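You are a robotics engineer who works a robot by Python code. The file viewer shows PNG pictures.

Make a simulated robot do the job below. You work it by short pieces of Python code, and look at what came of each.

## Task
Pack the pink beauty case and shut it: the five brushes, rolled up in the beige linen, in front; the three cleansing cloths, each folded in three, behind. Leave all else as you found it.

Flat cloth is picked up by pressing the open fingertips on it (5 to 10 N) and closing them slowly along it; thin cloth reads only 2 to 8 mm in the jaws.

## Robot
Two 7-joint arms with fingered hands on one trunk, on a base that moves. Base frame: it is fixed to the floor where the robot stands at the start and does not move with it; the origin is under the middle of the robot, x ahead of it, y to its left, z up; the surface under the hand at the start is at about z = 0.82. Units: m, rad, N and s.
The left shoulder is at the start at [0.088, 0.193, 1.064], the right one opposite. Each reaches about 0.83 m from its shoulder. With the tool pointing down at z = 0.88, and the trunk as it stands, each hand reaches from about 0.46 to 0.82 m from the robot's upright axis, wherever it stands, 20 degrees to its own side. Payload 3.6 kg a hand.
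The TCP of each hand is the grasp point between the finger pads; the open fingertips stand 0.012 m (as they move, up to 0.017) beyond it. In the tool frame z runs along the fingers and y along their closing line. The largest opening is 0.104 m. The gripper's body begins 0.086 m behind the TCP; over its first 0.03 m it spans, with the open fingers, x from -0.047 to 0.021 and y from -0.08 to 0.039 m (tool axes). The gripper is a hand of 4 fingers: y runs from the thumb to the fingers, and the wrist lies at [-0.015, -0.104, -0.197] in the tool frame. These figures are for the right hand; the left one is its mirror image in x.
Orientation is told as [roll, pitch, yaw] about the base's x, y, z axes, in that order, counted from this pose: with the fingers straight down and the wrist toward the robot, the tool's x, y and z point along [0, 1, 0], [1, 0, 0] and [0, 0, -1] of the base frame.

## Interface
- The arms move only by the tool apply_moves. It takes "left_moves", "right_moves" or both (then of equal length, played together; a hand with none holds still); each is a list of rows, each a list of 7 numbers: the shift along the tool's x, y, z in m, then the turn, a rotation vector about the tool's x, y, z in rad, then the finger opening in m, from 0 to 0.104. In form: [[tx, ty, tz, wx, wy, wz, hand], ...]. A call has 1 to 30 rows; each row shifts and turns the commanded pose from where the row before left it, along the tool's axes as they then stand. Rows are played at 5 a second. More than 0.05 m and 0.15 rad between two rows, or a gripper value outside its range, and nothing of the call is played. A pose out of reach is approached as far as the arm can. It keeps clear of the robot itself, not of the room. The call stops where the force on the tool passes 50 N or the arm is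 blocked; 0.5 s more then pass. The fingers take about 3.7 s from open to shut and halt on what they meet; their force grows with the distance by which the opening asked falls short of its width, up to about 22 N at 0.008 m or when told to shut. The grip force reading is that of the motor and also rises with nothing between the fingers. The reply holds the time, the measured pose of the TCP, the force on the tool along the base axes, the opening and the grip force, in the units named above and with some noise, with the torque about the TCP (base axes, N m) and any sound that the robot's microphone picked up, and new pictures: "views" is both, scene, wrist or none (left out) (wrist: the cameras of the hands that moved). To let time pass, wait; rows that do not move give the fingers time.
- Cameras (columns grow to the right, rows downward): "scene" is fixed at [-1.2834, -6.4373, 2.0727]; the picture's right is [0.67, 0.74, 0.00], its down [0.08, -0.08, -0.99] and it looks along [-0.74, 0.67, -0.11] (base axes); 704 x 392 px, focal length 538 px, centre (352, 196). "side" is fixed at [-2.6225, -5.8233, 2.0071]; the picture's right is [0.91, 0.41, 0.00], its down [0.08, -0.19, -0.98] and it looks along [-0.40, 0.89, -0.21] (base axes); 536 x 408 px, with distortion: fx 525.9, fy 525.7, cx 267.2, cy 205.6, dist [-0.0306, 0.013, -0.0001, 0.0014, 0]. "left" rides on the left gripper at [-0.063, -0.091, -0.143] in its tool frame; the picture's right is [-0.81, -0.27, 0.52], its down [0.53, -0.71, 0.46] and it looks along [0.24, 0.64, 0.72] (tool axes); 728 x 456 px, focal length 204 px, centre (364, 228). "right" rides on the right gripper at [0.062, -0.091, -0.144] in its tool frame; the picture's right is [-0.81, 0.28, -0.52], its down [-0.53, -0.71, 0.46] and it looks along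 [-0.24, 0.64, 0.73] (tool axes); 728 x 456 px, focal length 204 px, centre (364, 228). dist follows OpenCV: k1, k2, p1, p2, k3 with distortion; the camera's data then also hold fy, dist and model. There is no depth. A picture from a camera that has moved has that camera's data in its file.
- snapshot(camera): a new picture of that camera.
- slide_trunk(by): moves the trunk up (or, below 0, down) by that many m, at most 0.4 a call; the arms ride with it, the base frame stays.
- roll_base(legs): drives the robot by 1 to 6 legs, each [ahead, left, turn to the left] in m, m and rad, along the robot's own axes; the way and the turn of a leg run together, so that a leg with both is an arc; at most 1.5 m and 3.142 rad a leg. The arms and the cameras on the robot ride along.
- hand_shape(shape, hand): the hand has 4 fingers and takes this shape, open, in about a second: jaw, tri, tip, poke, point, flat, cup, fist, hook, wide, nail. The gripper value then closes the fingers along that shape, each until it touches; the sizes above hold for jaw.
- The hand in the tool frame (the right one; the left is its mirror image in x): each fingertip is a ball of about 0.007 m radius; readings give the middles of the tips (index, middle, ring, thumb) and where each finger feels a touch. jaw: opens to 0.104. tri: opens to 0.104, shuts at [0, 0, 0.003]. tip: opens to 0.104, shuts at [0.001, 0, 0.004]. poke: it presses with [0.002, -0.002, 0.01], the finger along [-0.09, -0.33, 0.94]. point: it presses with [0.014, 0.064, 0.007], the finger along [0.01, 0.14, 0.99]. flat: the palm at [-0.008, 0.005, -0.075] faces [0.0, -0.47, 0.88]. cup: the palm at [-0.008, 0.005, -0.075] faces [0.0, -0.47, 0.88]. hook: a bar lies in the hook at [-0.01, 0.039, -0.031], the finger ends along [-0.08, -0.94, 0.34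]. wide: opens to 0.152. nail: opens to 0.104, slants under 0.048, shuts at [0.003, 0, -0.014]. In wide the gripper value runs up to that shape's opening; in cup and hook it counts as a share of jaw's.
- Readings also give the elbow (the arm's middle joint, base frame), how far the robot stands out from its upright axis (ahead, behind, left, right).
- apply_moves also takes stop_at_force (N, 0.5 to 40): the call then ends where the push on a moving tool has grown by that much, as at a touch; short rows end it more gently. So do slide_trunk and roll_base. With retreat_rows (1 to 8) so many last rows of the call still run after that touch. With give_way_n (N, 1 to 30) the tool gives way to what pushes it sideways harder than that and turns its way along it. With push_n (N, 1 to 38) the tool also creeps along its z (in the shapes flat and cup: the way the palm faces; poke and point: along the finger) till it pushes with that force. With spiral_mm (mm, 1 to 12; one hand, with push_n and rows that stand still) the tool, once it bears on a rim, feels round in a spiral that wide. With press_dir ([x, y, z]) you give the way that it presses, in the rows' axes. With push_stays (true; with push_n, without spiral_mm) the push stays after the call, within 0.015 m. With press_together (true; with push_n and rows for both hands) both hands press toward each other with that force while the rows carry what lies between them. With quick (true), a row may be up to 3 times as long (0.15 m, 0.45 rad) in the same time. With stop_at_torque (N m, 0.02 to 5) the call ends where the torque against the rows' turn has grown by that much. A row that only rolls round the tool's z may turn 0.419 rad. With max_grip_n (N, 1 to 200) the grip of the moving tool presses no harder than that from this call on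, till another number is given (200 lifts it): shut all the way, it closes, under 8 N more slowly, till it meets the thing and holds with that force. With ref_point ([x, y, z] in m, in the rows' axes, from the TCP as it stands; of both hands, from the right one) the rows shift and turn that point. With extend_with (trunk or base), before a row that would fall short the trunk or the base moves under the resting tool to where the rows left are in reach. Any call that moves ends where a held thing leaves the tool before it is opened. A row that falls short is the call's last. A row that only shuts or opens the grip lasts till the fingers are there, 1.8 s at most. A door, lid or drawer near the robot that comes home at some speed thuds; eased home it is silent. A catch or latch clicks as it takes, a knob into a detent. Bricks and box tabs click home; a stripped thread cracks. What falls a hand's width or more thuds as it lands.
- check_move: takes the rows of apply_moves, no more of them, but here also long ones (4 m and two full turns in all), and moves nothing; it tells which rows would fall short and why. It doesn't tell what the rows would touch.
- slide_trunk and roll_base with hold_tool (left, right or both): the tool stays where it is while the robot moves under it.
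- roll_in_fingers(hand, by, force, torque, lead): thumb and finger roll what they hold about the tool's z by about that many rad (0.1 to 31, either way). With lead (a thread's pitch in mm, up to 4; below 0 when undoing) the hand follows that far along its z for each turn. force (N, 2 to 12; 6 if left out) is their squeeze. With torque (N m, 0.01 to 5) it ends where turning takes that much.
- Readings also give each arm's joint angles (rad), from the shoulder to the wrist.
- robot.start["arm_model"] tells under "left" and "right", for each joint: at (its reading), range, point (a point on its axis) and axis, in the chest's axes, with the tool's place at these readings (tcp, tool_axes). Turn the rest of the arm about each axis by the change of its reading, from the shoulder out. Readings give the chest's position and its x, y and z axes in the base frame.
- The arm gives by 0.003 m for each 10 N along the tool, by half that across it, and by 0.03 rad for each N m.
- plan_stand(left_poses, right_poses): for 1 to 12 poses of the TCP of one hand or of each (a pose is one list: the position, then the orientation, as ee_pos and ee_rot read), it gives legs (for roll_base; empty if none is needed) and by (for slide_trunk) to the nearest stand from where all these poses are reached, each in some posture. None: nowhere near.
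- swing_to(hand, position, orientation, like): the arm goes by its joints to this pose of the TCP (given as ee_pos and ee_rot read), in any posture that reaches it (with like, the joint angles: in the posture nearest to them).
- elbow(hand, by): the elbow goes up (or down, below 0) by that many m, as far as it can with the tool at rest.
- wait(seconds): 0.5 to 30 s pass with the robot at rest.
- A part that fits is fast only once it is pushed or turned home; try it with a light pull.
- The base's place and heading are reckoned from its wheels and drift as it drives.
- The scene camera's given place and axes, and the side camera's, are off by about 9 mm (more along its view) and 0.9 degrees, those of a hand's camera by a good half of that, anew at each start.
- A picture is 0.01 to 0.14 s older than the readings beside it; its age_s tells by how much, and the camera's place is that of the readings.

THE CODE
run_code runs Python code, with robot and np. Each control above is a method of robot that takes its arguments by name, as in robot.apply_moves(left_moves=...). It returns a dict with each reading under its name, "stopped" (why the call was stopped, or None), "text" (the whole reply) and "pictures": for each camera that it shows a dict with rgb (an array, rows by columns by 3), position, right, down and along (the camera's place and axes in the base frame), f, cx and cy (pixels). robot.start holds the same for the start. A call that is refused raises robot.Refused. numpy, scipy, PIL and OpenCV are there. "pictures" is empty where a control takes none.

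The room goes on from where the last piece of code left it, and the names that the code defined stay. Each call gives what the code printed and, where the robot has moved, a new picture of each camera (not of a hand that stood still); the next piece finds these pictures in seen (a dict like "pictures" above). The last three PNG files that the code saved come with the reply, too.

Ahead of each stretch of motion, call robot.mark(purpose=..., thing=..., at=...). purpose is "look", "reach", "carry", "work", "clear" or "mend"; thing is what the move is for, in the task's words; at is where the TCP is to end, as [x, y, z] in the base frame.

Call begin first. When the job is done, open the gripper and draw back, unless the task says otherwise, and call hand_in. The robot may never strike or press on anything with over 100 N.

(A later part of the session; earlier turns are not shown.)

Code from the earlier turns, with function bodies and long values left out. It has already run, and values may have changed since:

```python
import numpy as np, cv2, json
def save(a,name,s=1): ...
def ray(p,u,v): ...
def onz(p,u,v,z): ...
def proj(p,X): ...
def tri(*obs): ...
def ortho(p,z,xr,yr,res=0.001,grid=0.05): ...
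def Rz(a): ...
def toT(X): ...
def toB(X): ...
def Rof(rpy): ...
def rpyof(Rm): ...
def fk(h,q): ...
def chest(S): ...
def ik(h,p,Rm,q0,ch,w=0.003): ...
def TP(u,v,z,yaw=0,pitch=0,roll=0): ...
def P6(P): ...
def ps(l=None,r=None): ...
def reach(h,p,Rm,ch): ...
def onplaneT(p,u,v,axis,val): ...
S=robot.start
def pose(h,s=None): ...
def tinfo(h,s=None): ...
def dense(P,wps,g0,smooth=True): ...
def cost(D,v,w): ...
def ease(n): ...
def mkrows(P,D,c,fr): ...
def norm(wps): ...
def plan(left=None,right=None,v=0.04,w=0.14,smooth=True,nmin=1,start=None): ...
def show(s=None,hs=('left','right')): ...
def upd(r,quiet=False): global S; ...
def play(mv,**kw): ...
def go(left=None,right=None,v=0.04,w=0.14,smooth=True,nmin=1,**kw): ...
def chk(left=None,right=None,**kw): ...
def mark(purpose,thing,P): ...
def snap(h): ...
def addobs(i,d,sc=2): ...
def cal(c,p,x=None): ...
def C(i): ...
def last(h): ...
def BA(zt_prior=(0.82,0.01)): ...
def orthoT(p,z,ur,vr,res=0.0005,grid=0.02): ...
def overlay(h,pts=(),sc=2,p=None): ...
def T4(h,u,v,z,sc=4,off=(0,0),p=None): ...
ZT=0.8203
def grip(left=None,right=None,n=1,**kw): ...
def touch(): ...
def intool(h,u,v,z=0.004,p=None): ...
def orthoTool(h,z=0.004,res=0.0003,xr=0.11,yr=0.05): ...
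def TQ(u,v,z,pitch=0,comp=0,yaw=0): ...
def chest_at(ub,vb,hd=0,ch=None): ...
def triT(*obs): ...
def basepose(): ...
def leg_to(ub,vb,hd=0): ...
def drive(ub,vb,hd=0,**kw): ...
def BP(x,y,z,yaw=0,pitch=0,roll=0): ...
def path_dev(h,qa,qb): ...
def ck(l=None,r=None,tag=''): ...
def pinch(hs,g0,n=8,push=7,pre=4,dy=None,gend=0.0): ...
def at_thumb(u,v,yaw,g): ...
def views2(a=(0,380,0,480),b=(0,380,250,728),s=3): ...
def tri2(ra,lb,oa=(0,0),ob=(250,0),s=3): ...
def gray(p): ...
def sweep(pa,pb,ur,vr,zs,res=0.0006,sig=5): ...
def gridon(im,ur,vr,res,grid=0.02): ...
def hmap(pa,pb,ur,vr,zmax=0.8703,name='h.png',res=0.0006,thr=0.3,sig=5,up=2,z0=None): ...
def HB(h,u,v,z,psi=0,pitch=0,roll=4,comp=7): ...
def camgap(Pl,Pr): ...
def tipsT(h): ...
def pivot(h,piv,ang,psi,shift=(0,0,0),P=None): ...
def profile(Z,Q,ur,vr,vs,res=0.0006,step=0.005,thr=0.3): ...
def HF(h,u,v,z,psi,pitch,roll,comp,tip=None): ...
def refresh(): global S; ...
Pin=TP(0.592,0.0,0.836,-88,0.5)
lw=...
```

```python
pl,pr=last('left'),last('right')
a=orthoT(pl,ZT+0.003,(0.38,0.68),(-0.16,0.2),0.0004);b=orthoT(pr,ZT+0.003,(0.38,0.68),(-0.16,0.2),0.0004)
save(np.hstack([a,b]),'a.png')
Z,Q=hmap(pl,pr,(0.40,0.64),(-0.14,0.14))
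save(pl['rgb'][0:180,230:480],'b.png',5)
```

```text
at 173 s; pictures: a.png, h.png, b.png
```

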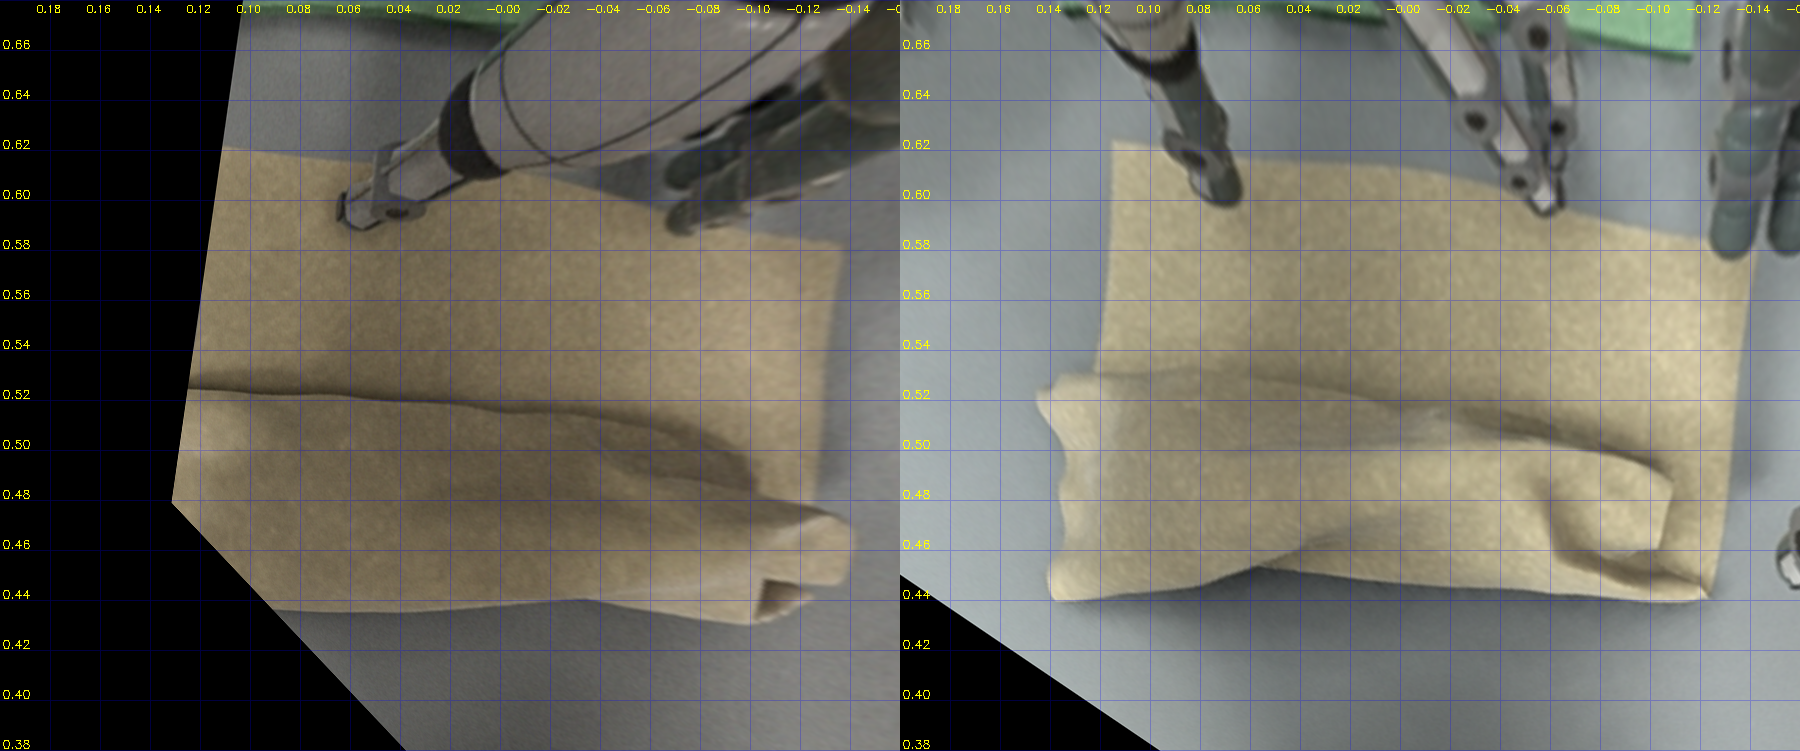

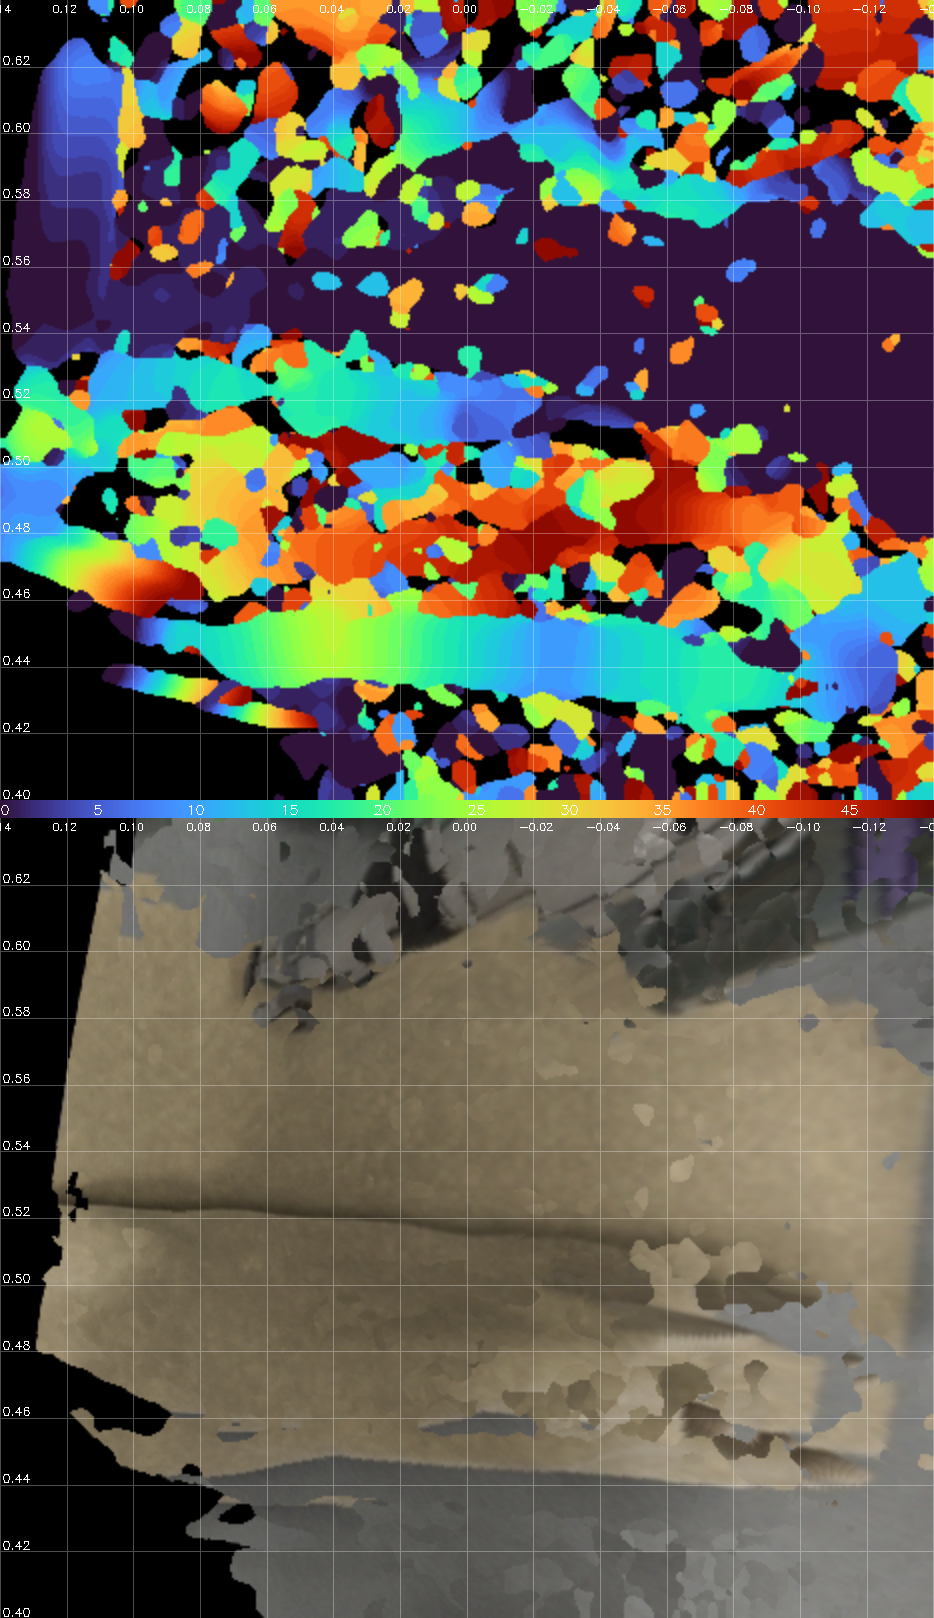

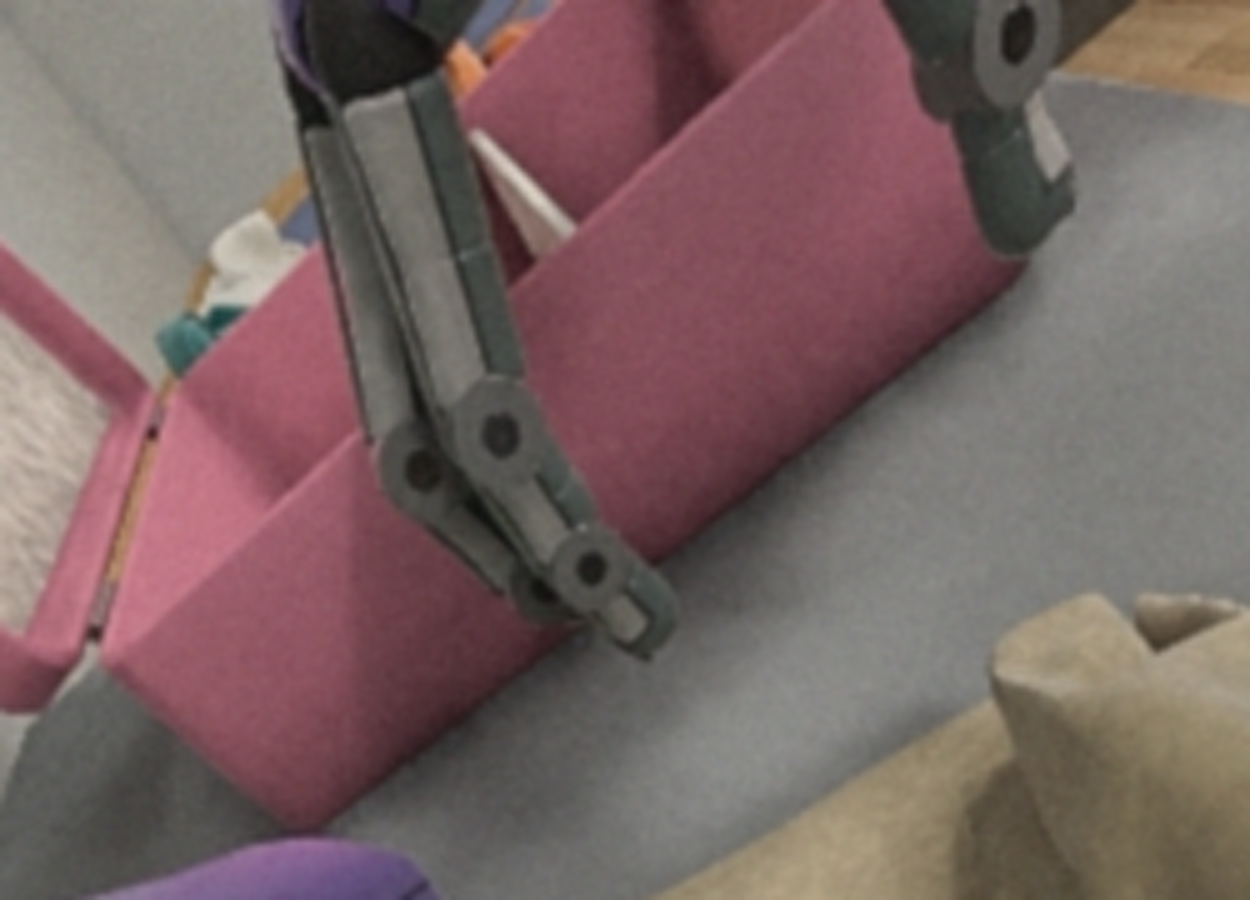

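```python
Pin=TP(0.586,0,0.836,-92,0.0)
Pr1=TP(0.4635,0.014,0.868,-3,0,0)
rw=[(TP(0.475,-0.04,0.895,0,2,2),0.1),(Pr1,0.104)]
ck([(Pin,0.104)],rw,'pin')
mark('work','beige linen (pin tail, tuck flap)',Pin)
r=go([(Pin,0.104)],rw,v=0.03)
r=play({'left_moves':[[0,0,0,0,0,0,0.104]]*4},push_n=5,push_stays=True)
show();print(tipsT('right'),tipsT('left'))
snap('left');snap('right');views2(b=(60,456,250,728))
```

```text
pin | every row is in reach
   left joints allow a turn about the tool's z of: [0.175, -1.745] | right joints allow a turn about the tool's z of: [0.698, -3.316] | stops so far: 1
   left joints allow a turn about the tool's z of: [0.175, -1.396] | stops so far: 1
left uvz,yaw,pitch,roll [0.5868, -0.0005, 0.8314, -91.9, -0.1, 0.2] w 0.1026 gf 0.1 F [-1.1, 1.3, 4.5] q [1.895, 0.209, -1.3, 0.805, 1.827, -1.248, -1.133]
right uvz,yaw,pitch,roll [0.4631, 0.0146, 0.8693, -2.7, -0.1, 0.3] w 0.0975 gf 0.1 F [0.4, 0.2, 0.3] q [1.922, 0.41, -1.478, 2.014, 0.747, -1.672, 1.566]
[[ 0.5201  0.0179  0.8662]
 [ 0.5214  0.0008  0.8659]
 [ 0.5209 -0.0158  0.8675]
 [ 0.4045  0.0174  0.8679]] [[ 0.579  -0.0569  0.8291]
 [ 0.5956 -0.0601  0.8273]
 [ 0.6119 -0.0613  0.8309]
 [ 0.5891  0.059   0.8296]]
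at 177 s; pictures: scene, right, left, side, a.png, b.png
```

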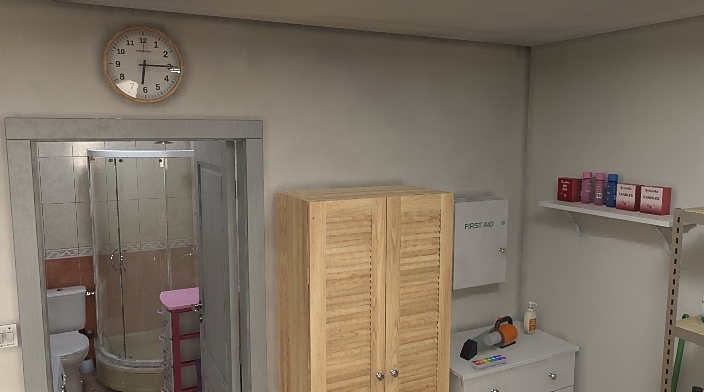

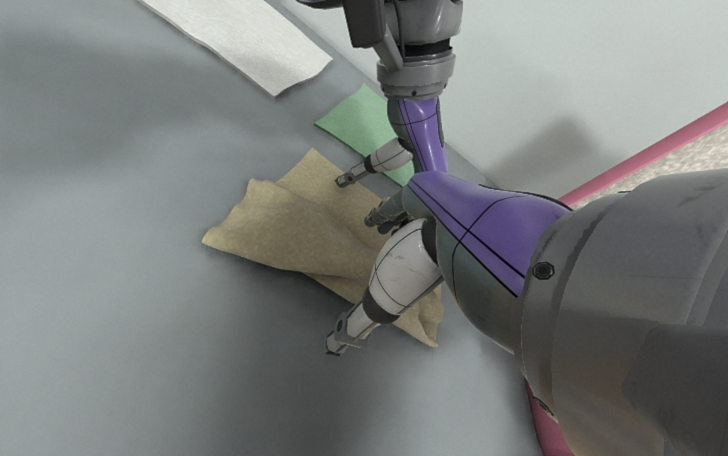

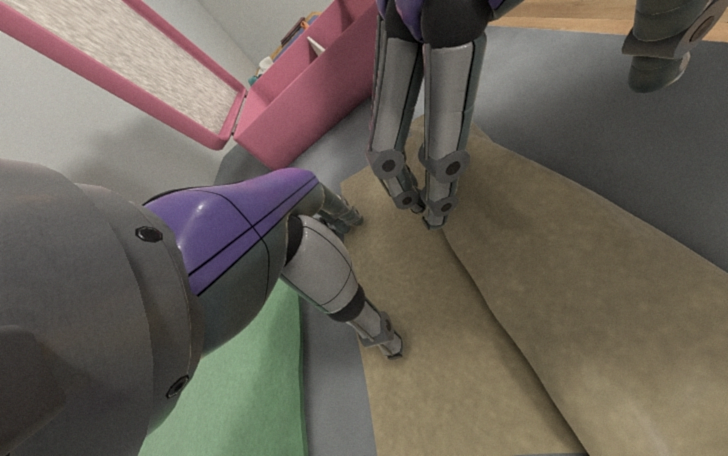

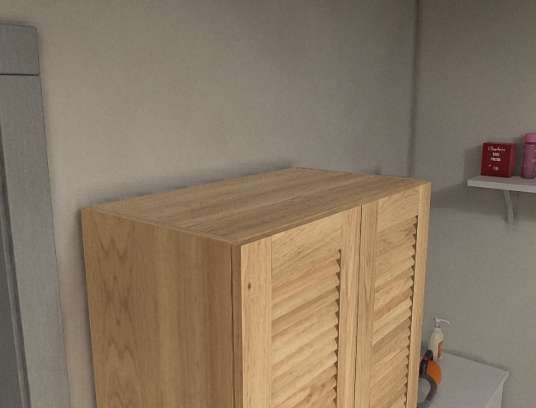

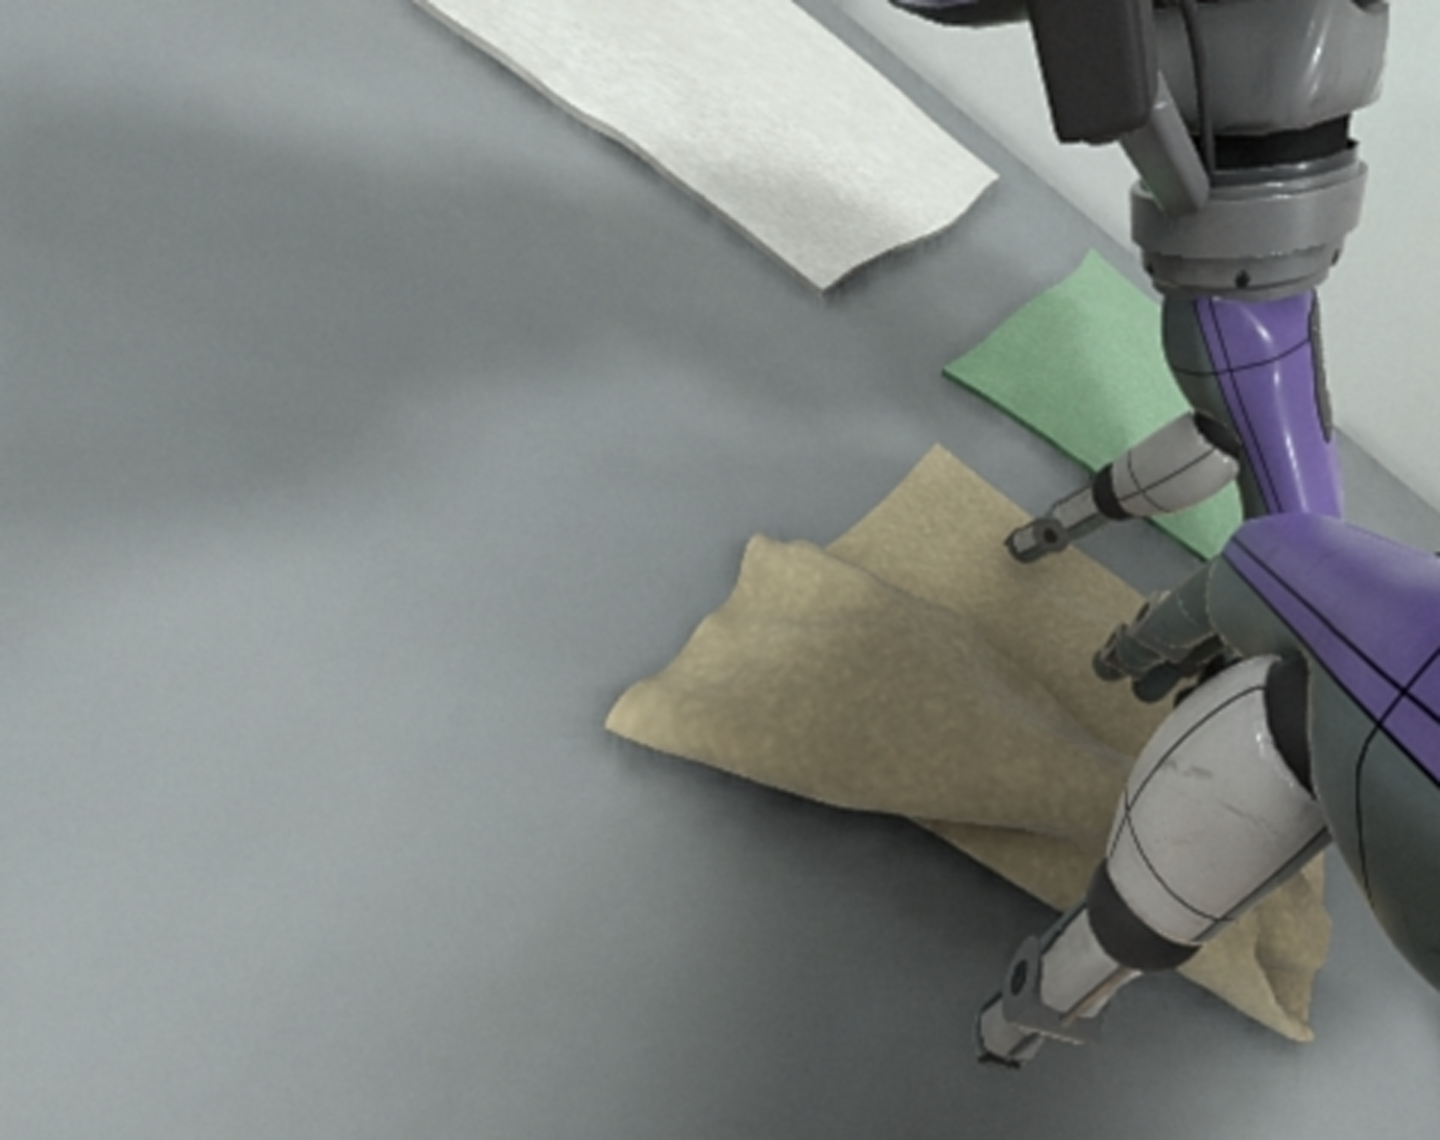

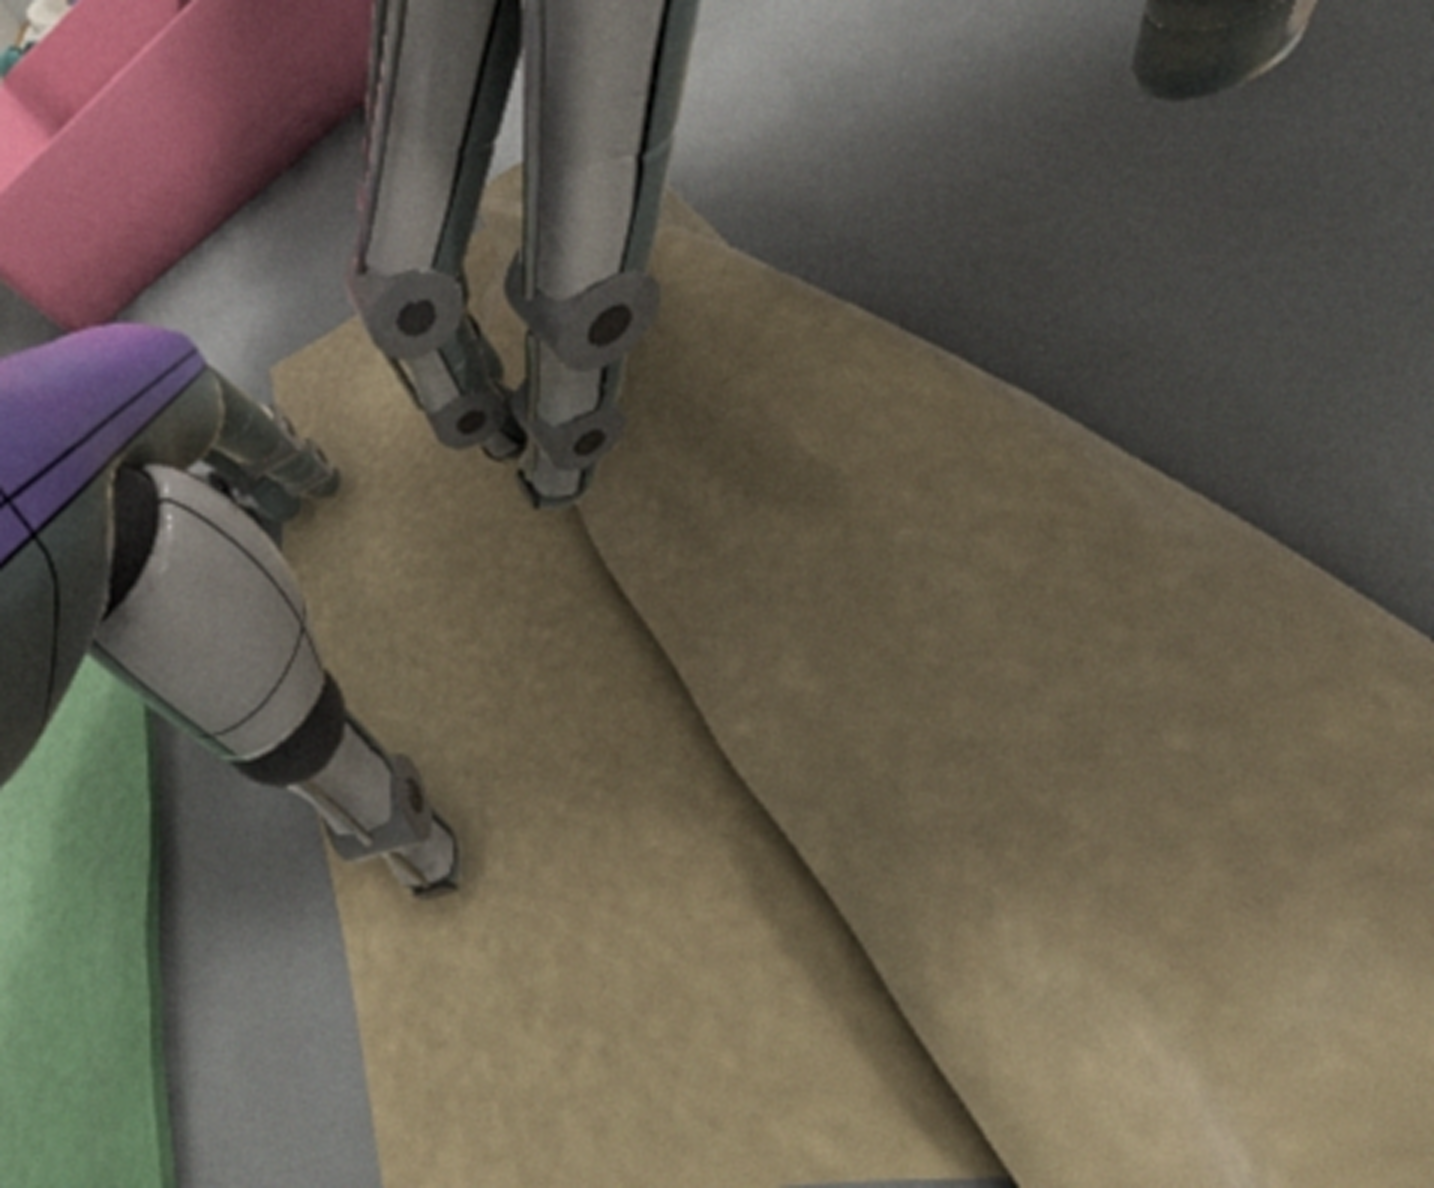

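```python
P=TP(0.4595,0.014,0.8345,-3,0,0)
mark('work','beige linen (tuck flap)',P)
r=go(None,[(P,0.104)],v=0.008,stop_at_force=3)
show();print(tipsT('right'))
snap('left');snap('right');views2(a=(60,400,150,500),b=(60,456,250,728))
```

```text
right joints allow a turn about the tool's z of: [0.698, -3.142] | stops so far: 1
left uvz,yaw,pitch,roll [0.5866, -0.0005, 0.8313, -91.9, -0.3, 0.3] w 0.103 gf 0.0 F [-0.6, 0.9, 4.4] q [1.894, 0.213, -1.299, 0.812, 1.827, -1.246, -1.131]
right uvz,yaw,pitch,roll [0.46, 0.0137, 0.8342, -3.0, 0.1, -0.1] w 0.0975 gf 0.2 F [0.3, -0.3, 0.0] q [1.859, 0.407, -1.524, 1.997, 0.67, -1.642, 1.585]
[[ 0.517   0.0166  0.8309]
 [ 0.5182 -0.0005  0.8306]
 [ 0.5177 -0.0171  0.8323]
 [ 0.4015  0.0168  0.833 ]]
at 179 s; pictures: scene, right, side, a.png, b.png
```

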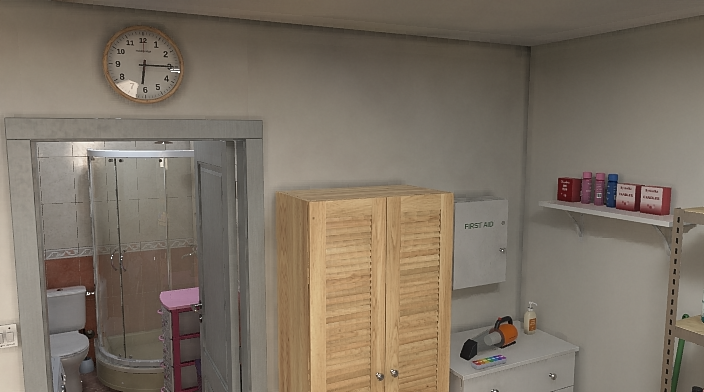

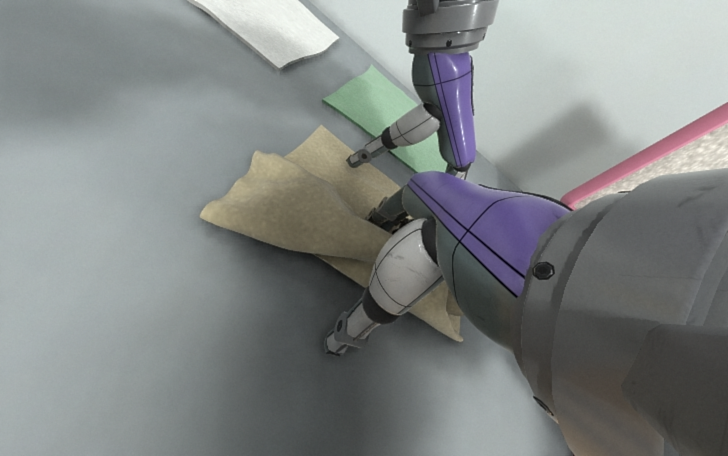

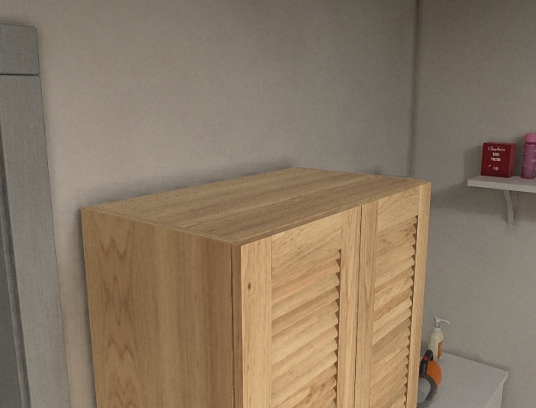

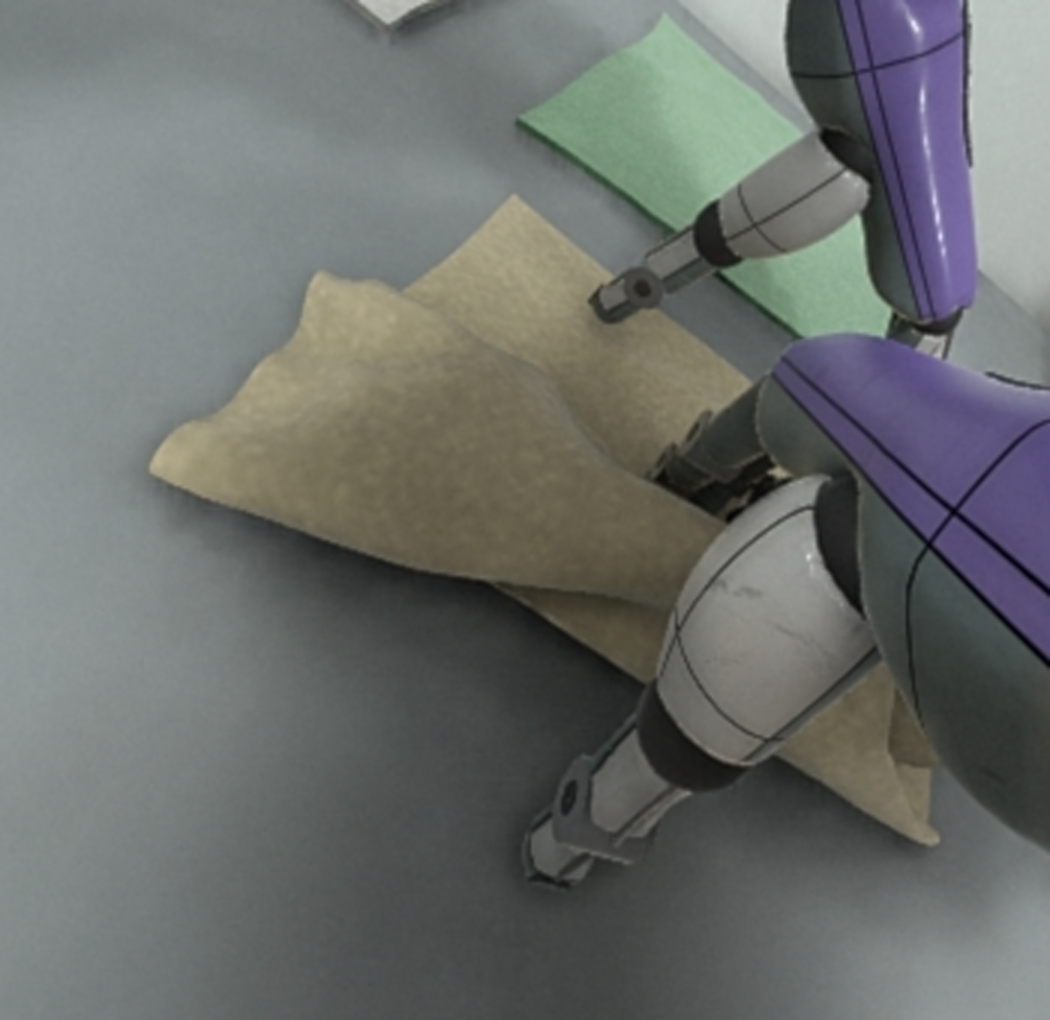

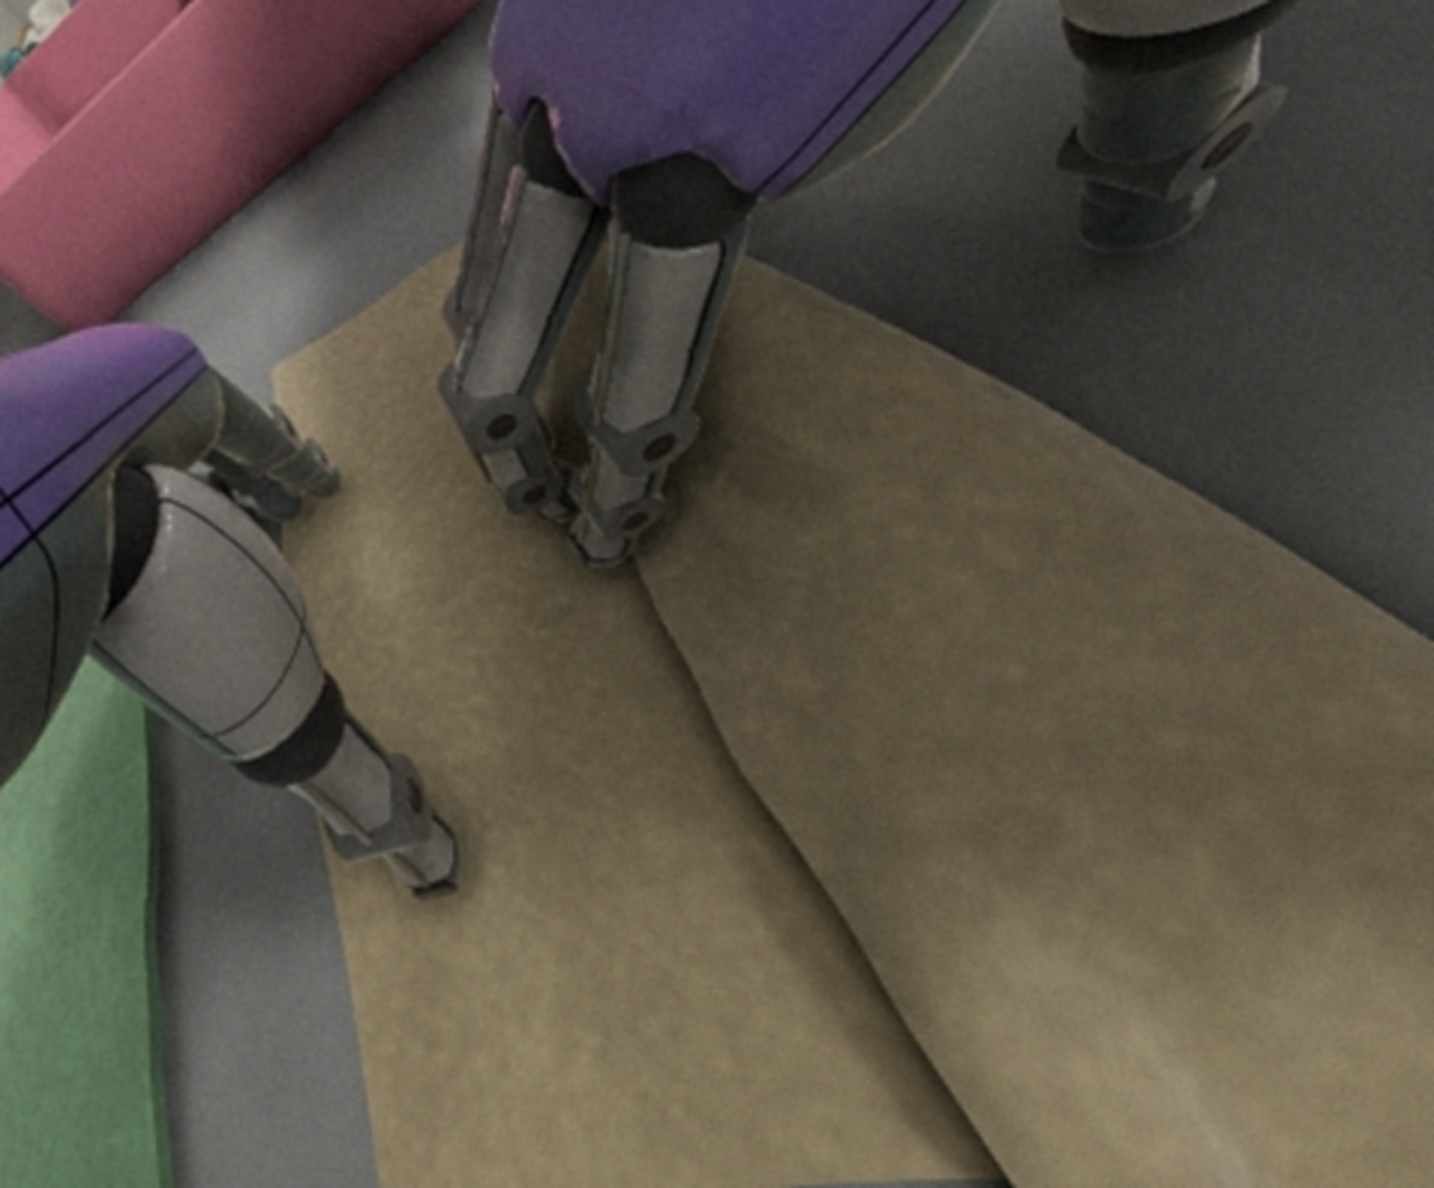

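```python
P=TP(0.4345,0.0153,0.8338,-3,0,0)
mark('work','beige linen (tighten the wrap)',P)
r=go(None,[(P,0.104)],v=0.005,stop_at_force=3)
show();print(tipsT('right'))
snap('left');snap('right');views2(a=(60,400,150,500),b=(60,456,250,728))
```

```text
right joints allow a turn about the tool's z of: [0.873, -3.316] | stops so far: 1
left uvz,yaw,pitch,roll [0.5865, -0.0005, 0.8312, -91.9, -0.2, 0.2] w 0.1026 gf 0.0 F [-0.7, 0.7, 4.4] q [1.894, 0.213, -1.299, 0.812, 1.827, -1.246, -1.131]
right uvz,yaw,pitch,roll [0.4343, 0.0145, 0.8335, -3.0, 0.1, -0.1] w 0.0975 gf 0.0 F [0.5, 0.1, 0.5] q [1.852, 0.408, -1.541, 2.084, 0.66, -1.698, 1.651]
[[ 0.4913  0.0174  0.8302]
 [ 0.4925  0.0004  0.8299]
 [ 0.492  -0.0162  0.8316]
 [ 0.3758  0.0176  0.8323]]
at 182 s; pictures: scene, right, side, a.png, b.png
```

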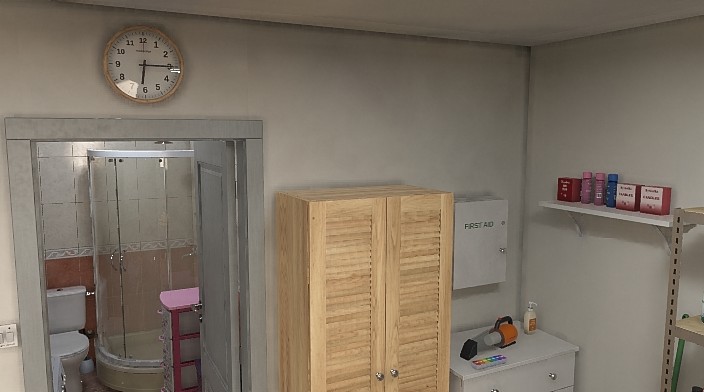

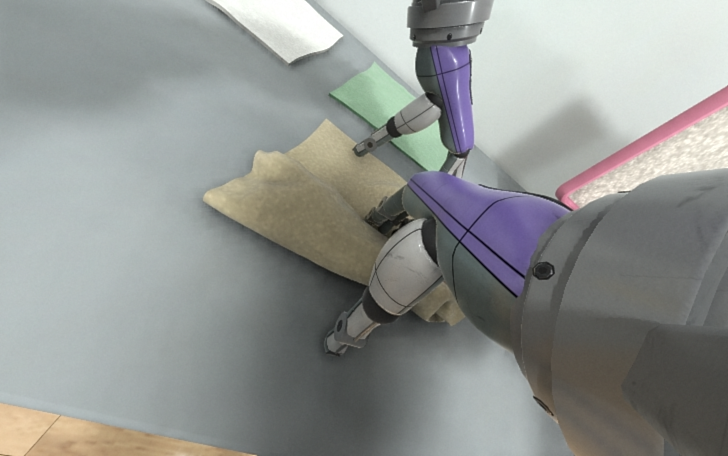

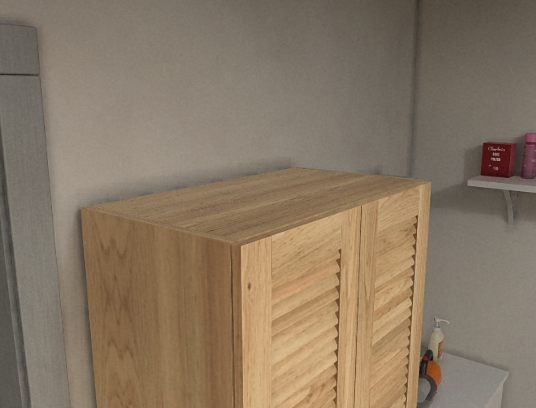

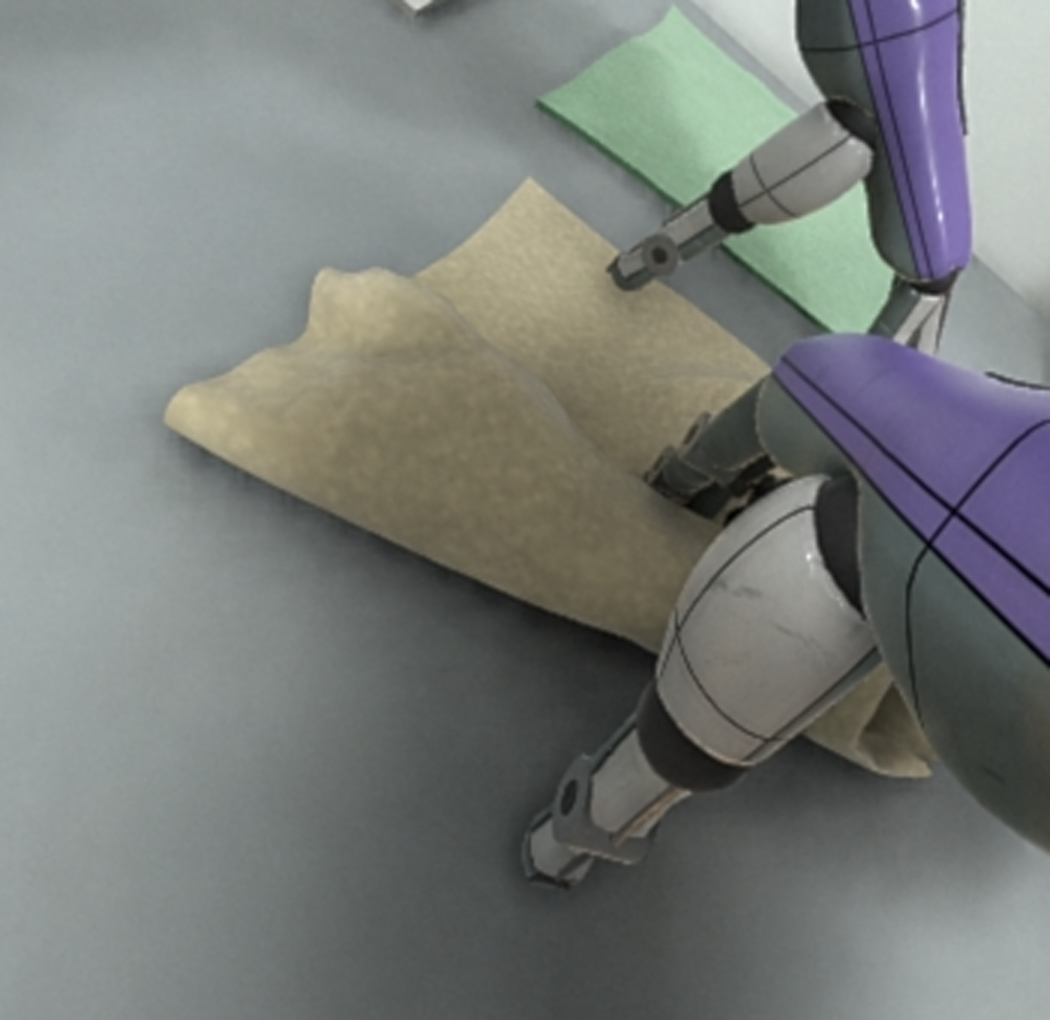

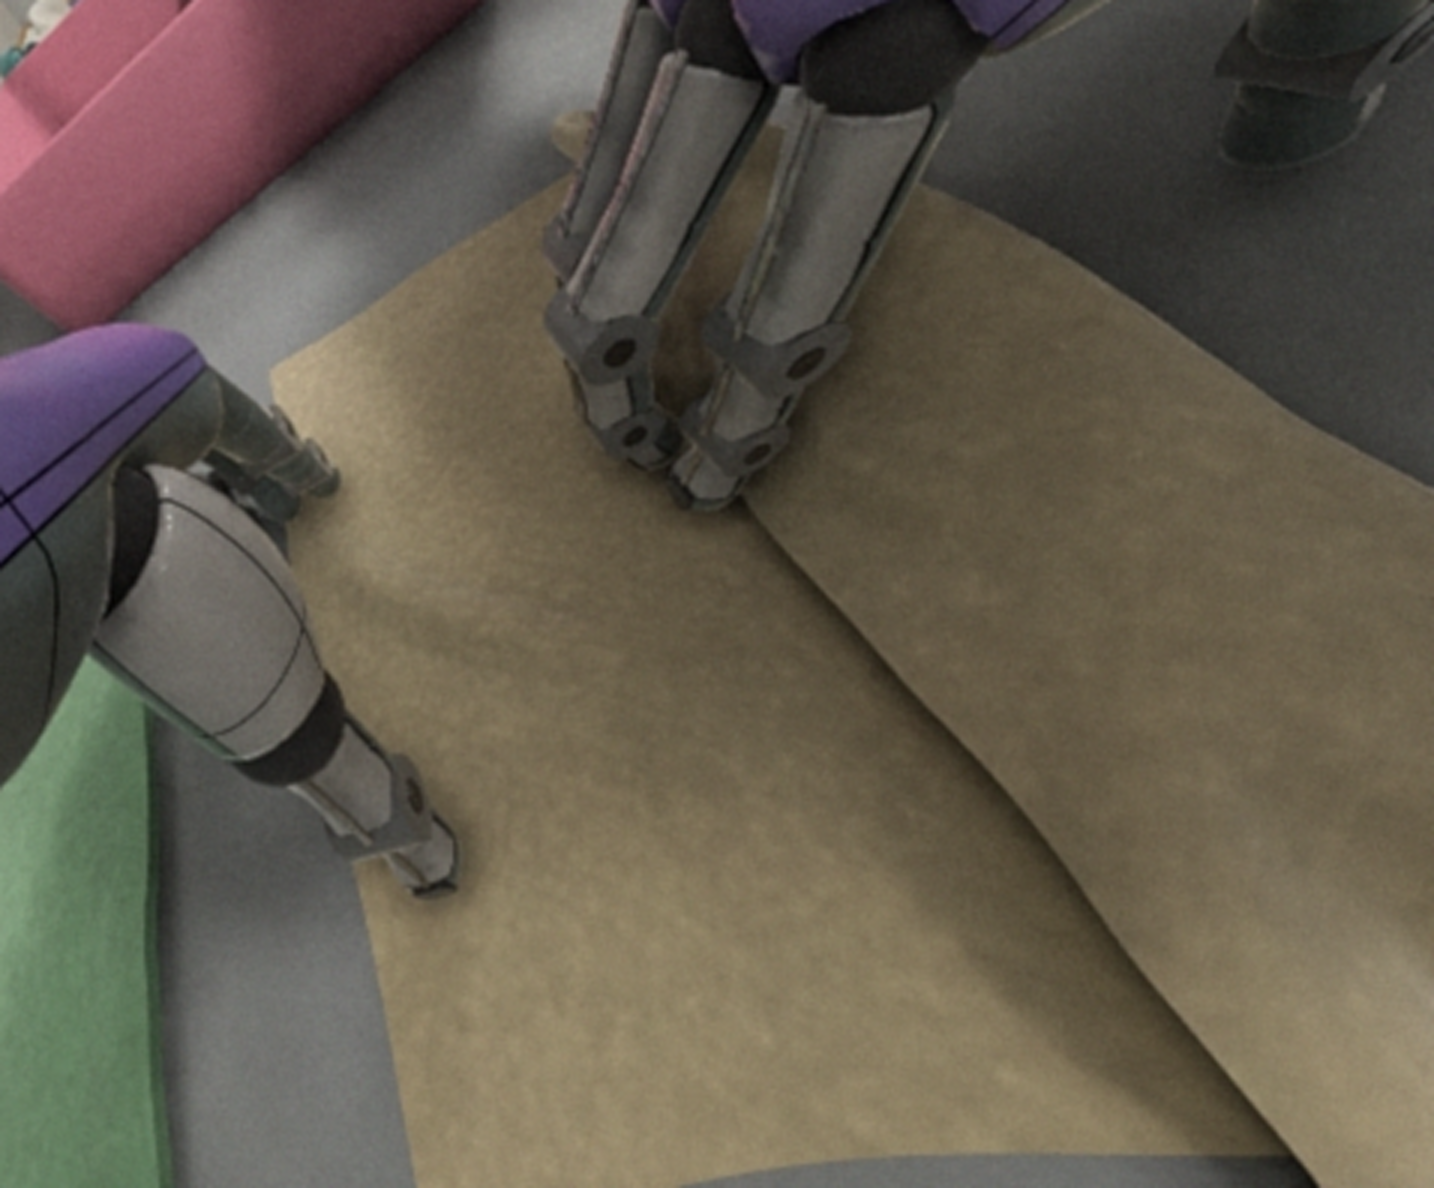

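```python
pl,pr=last('left'),last('right')
a=orthoT(pl,ZT+0.003,(0.36,0.66),(-0.16,0.2),0.0004);b=orthoT(pr,ZT+0.003,(0.36,0.66),(-0.16,0.2),0.0004)
save(np.hstack([a,b]),'a.png')
Z,Q=hmap(pl,pr,(0.38,0.58),(-0.14,0.16))
```

```text
at 182 s; pictures: a.png, h.png
```

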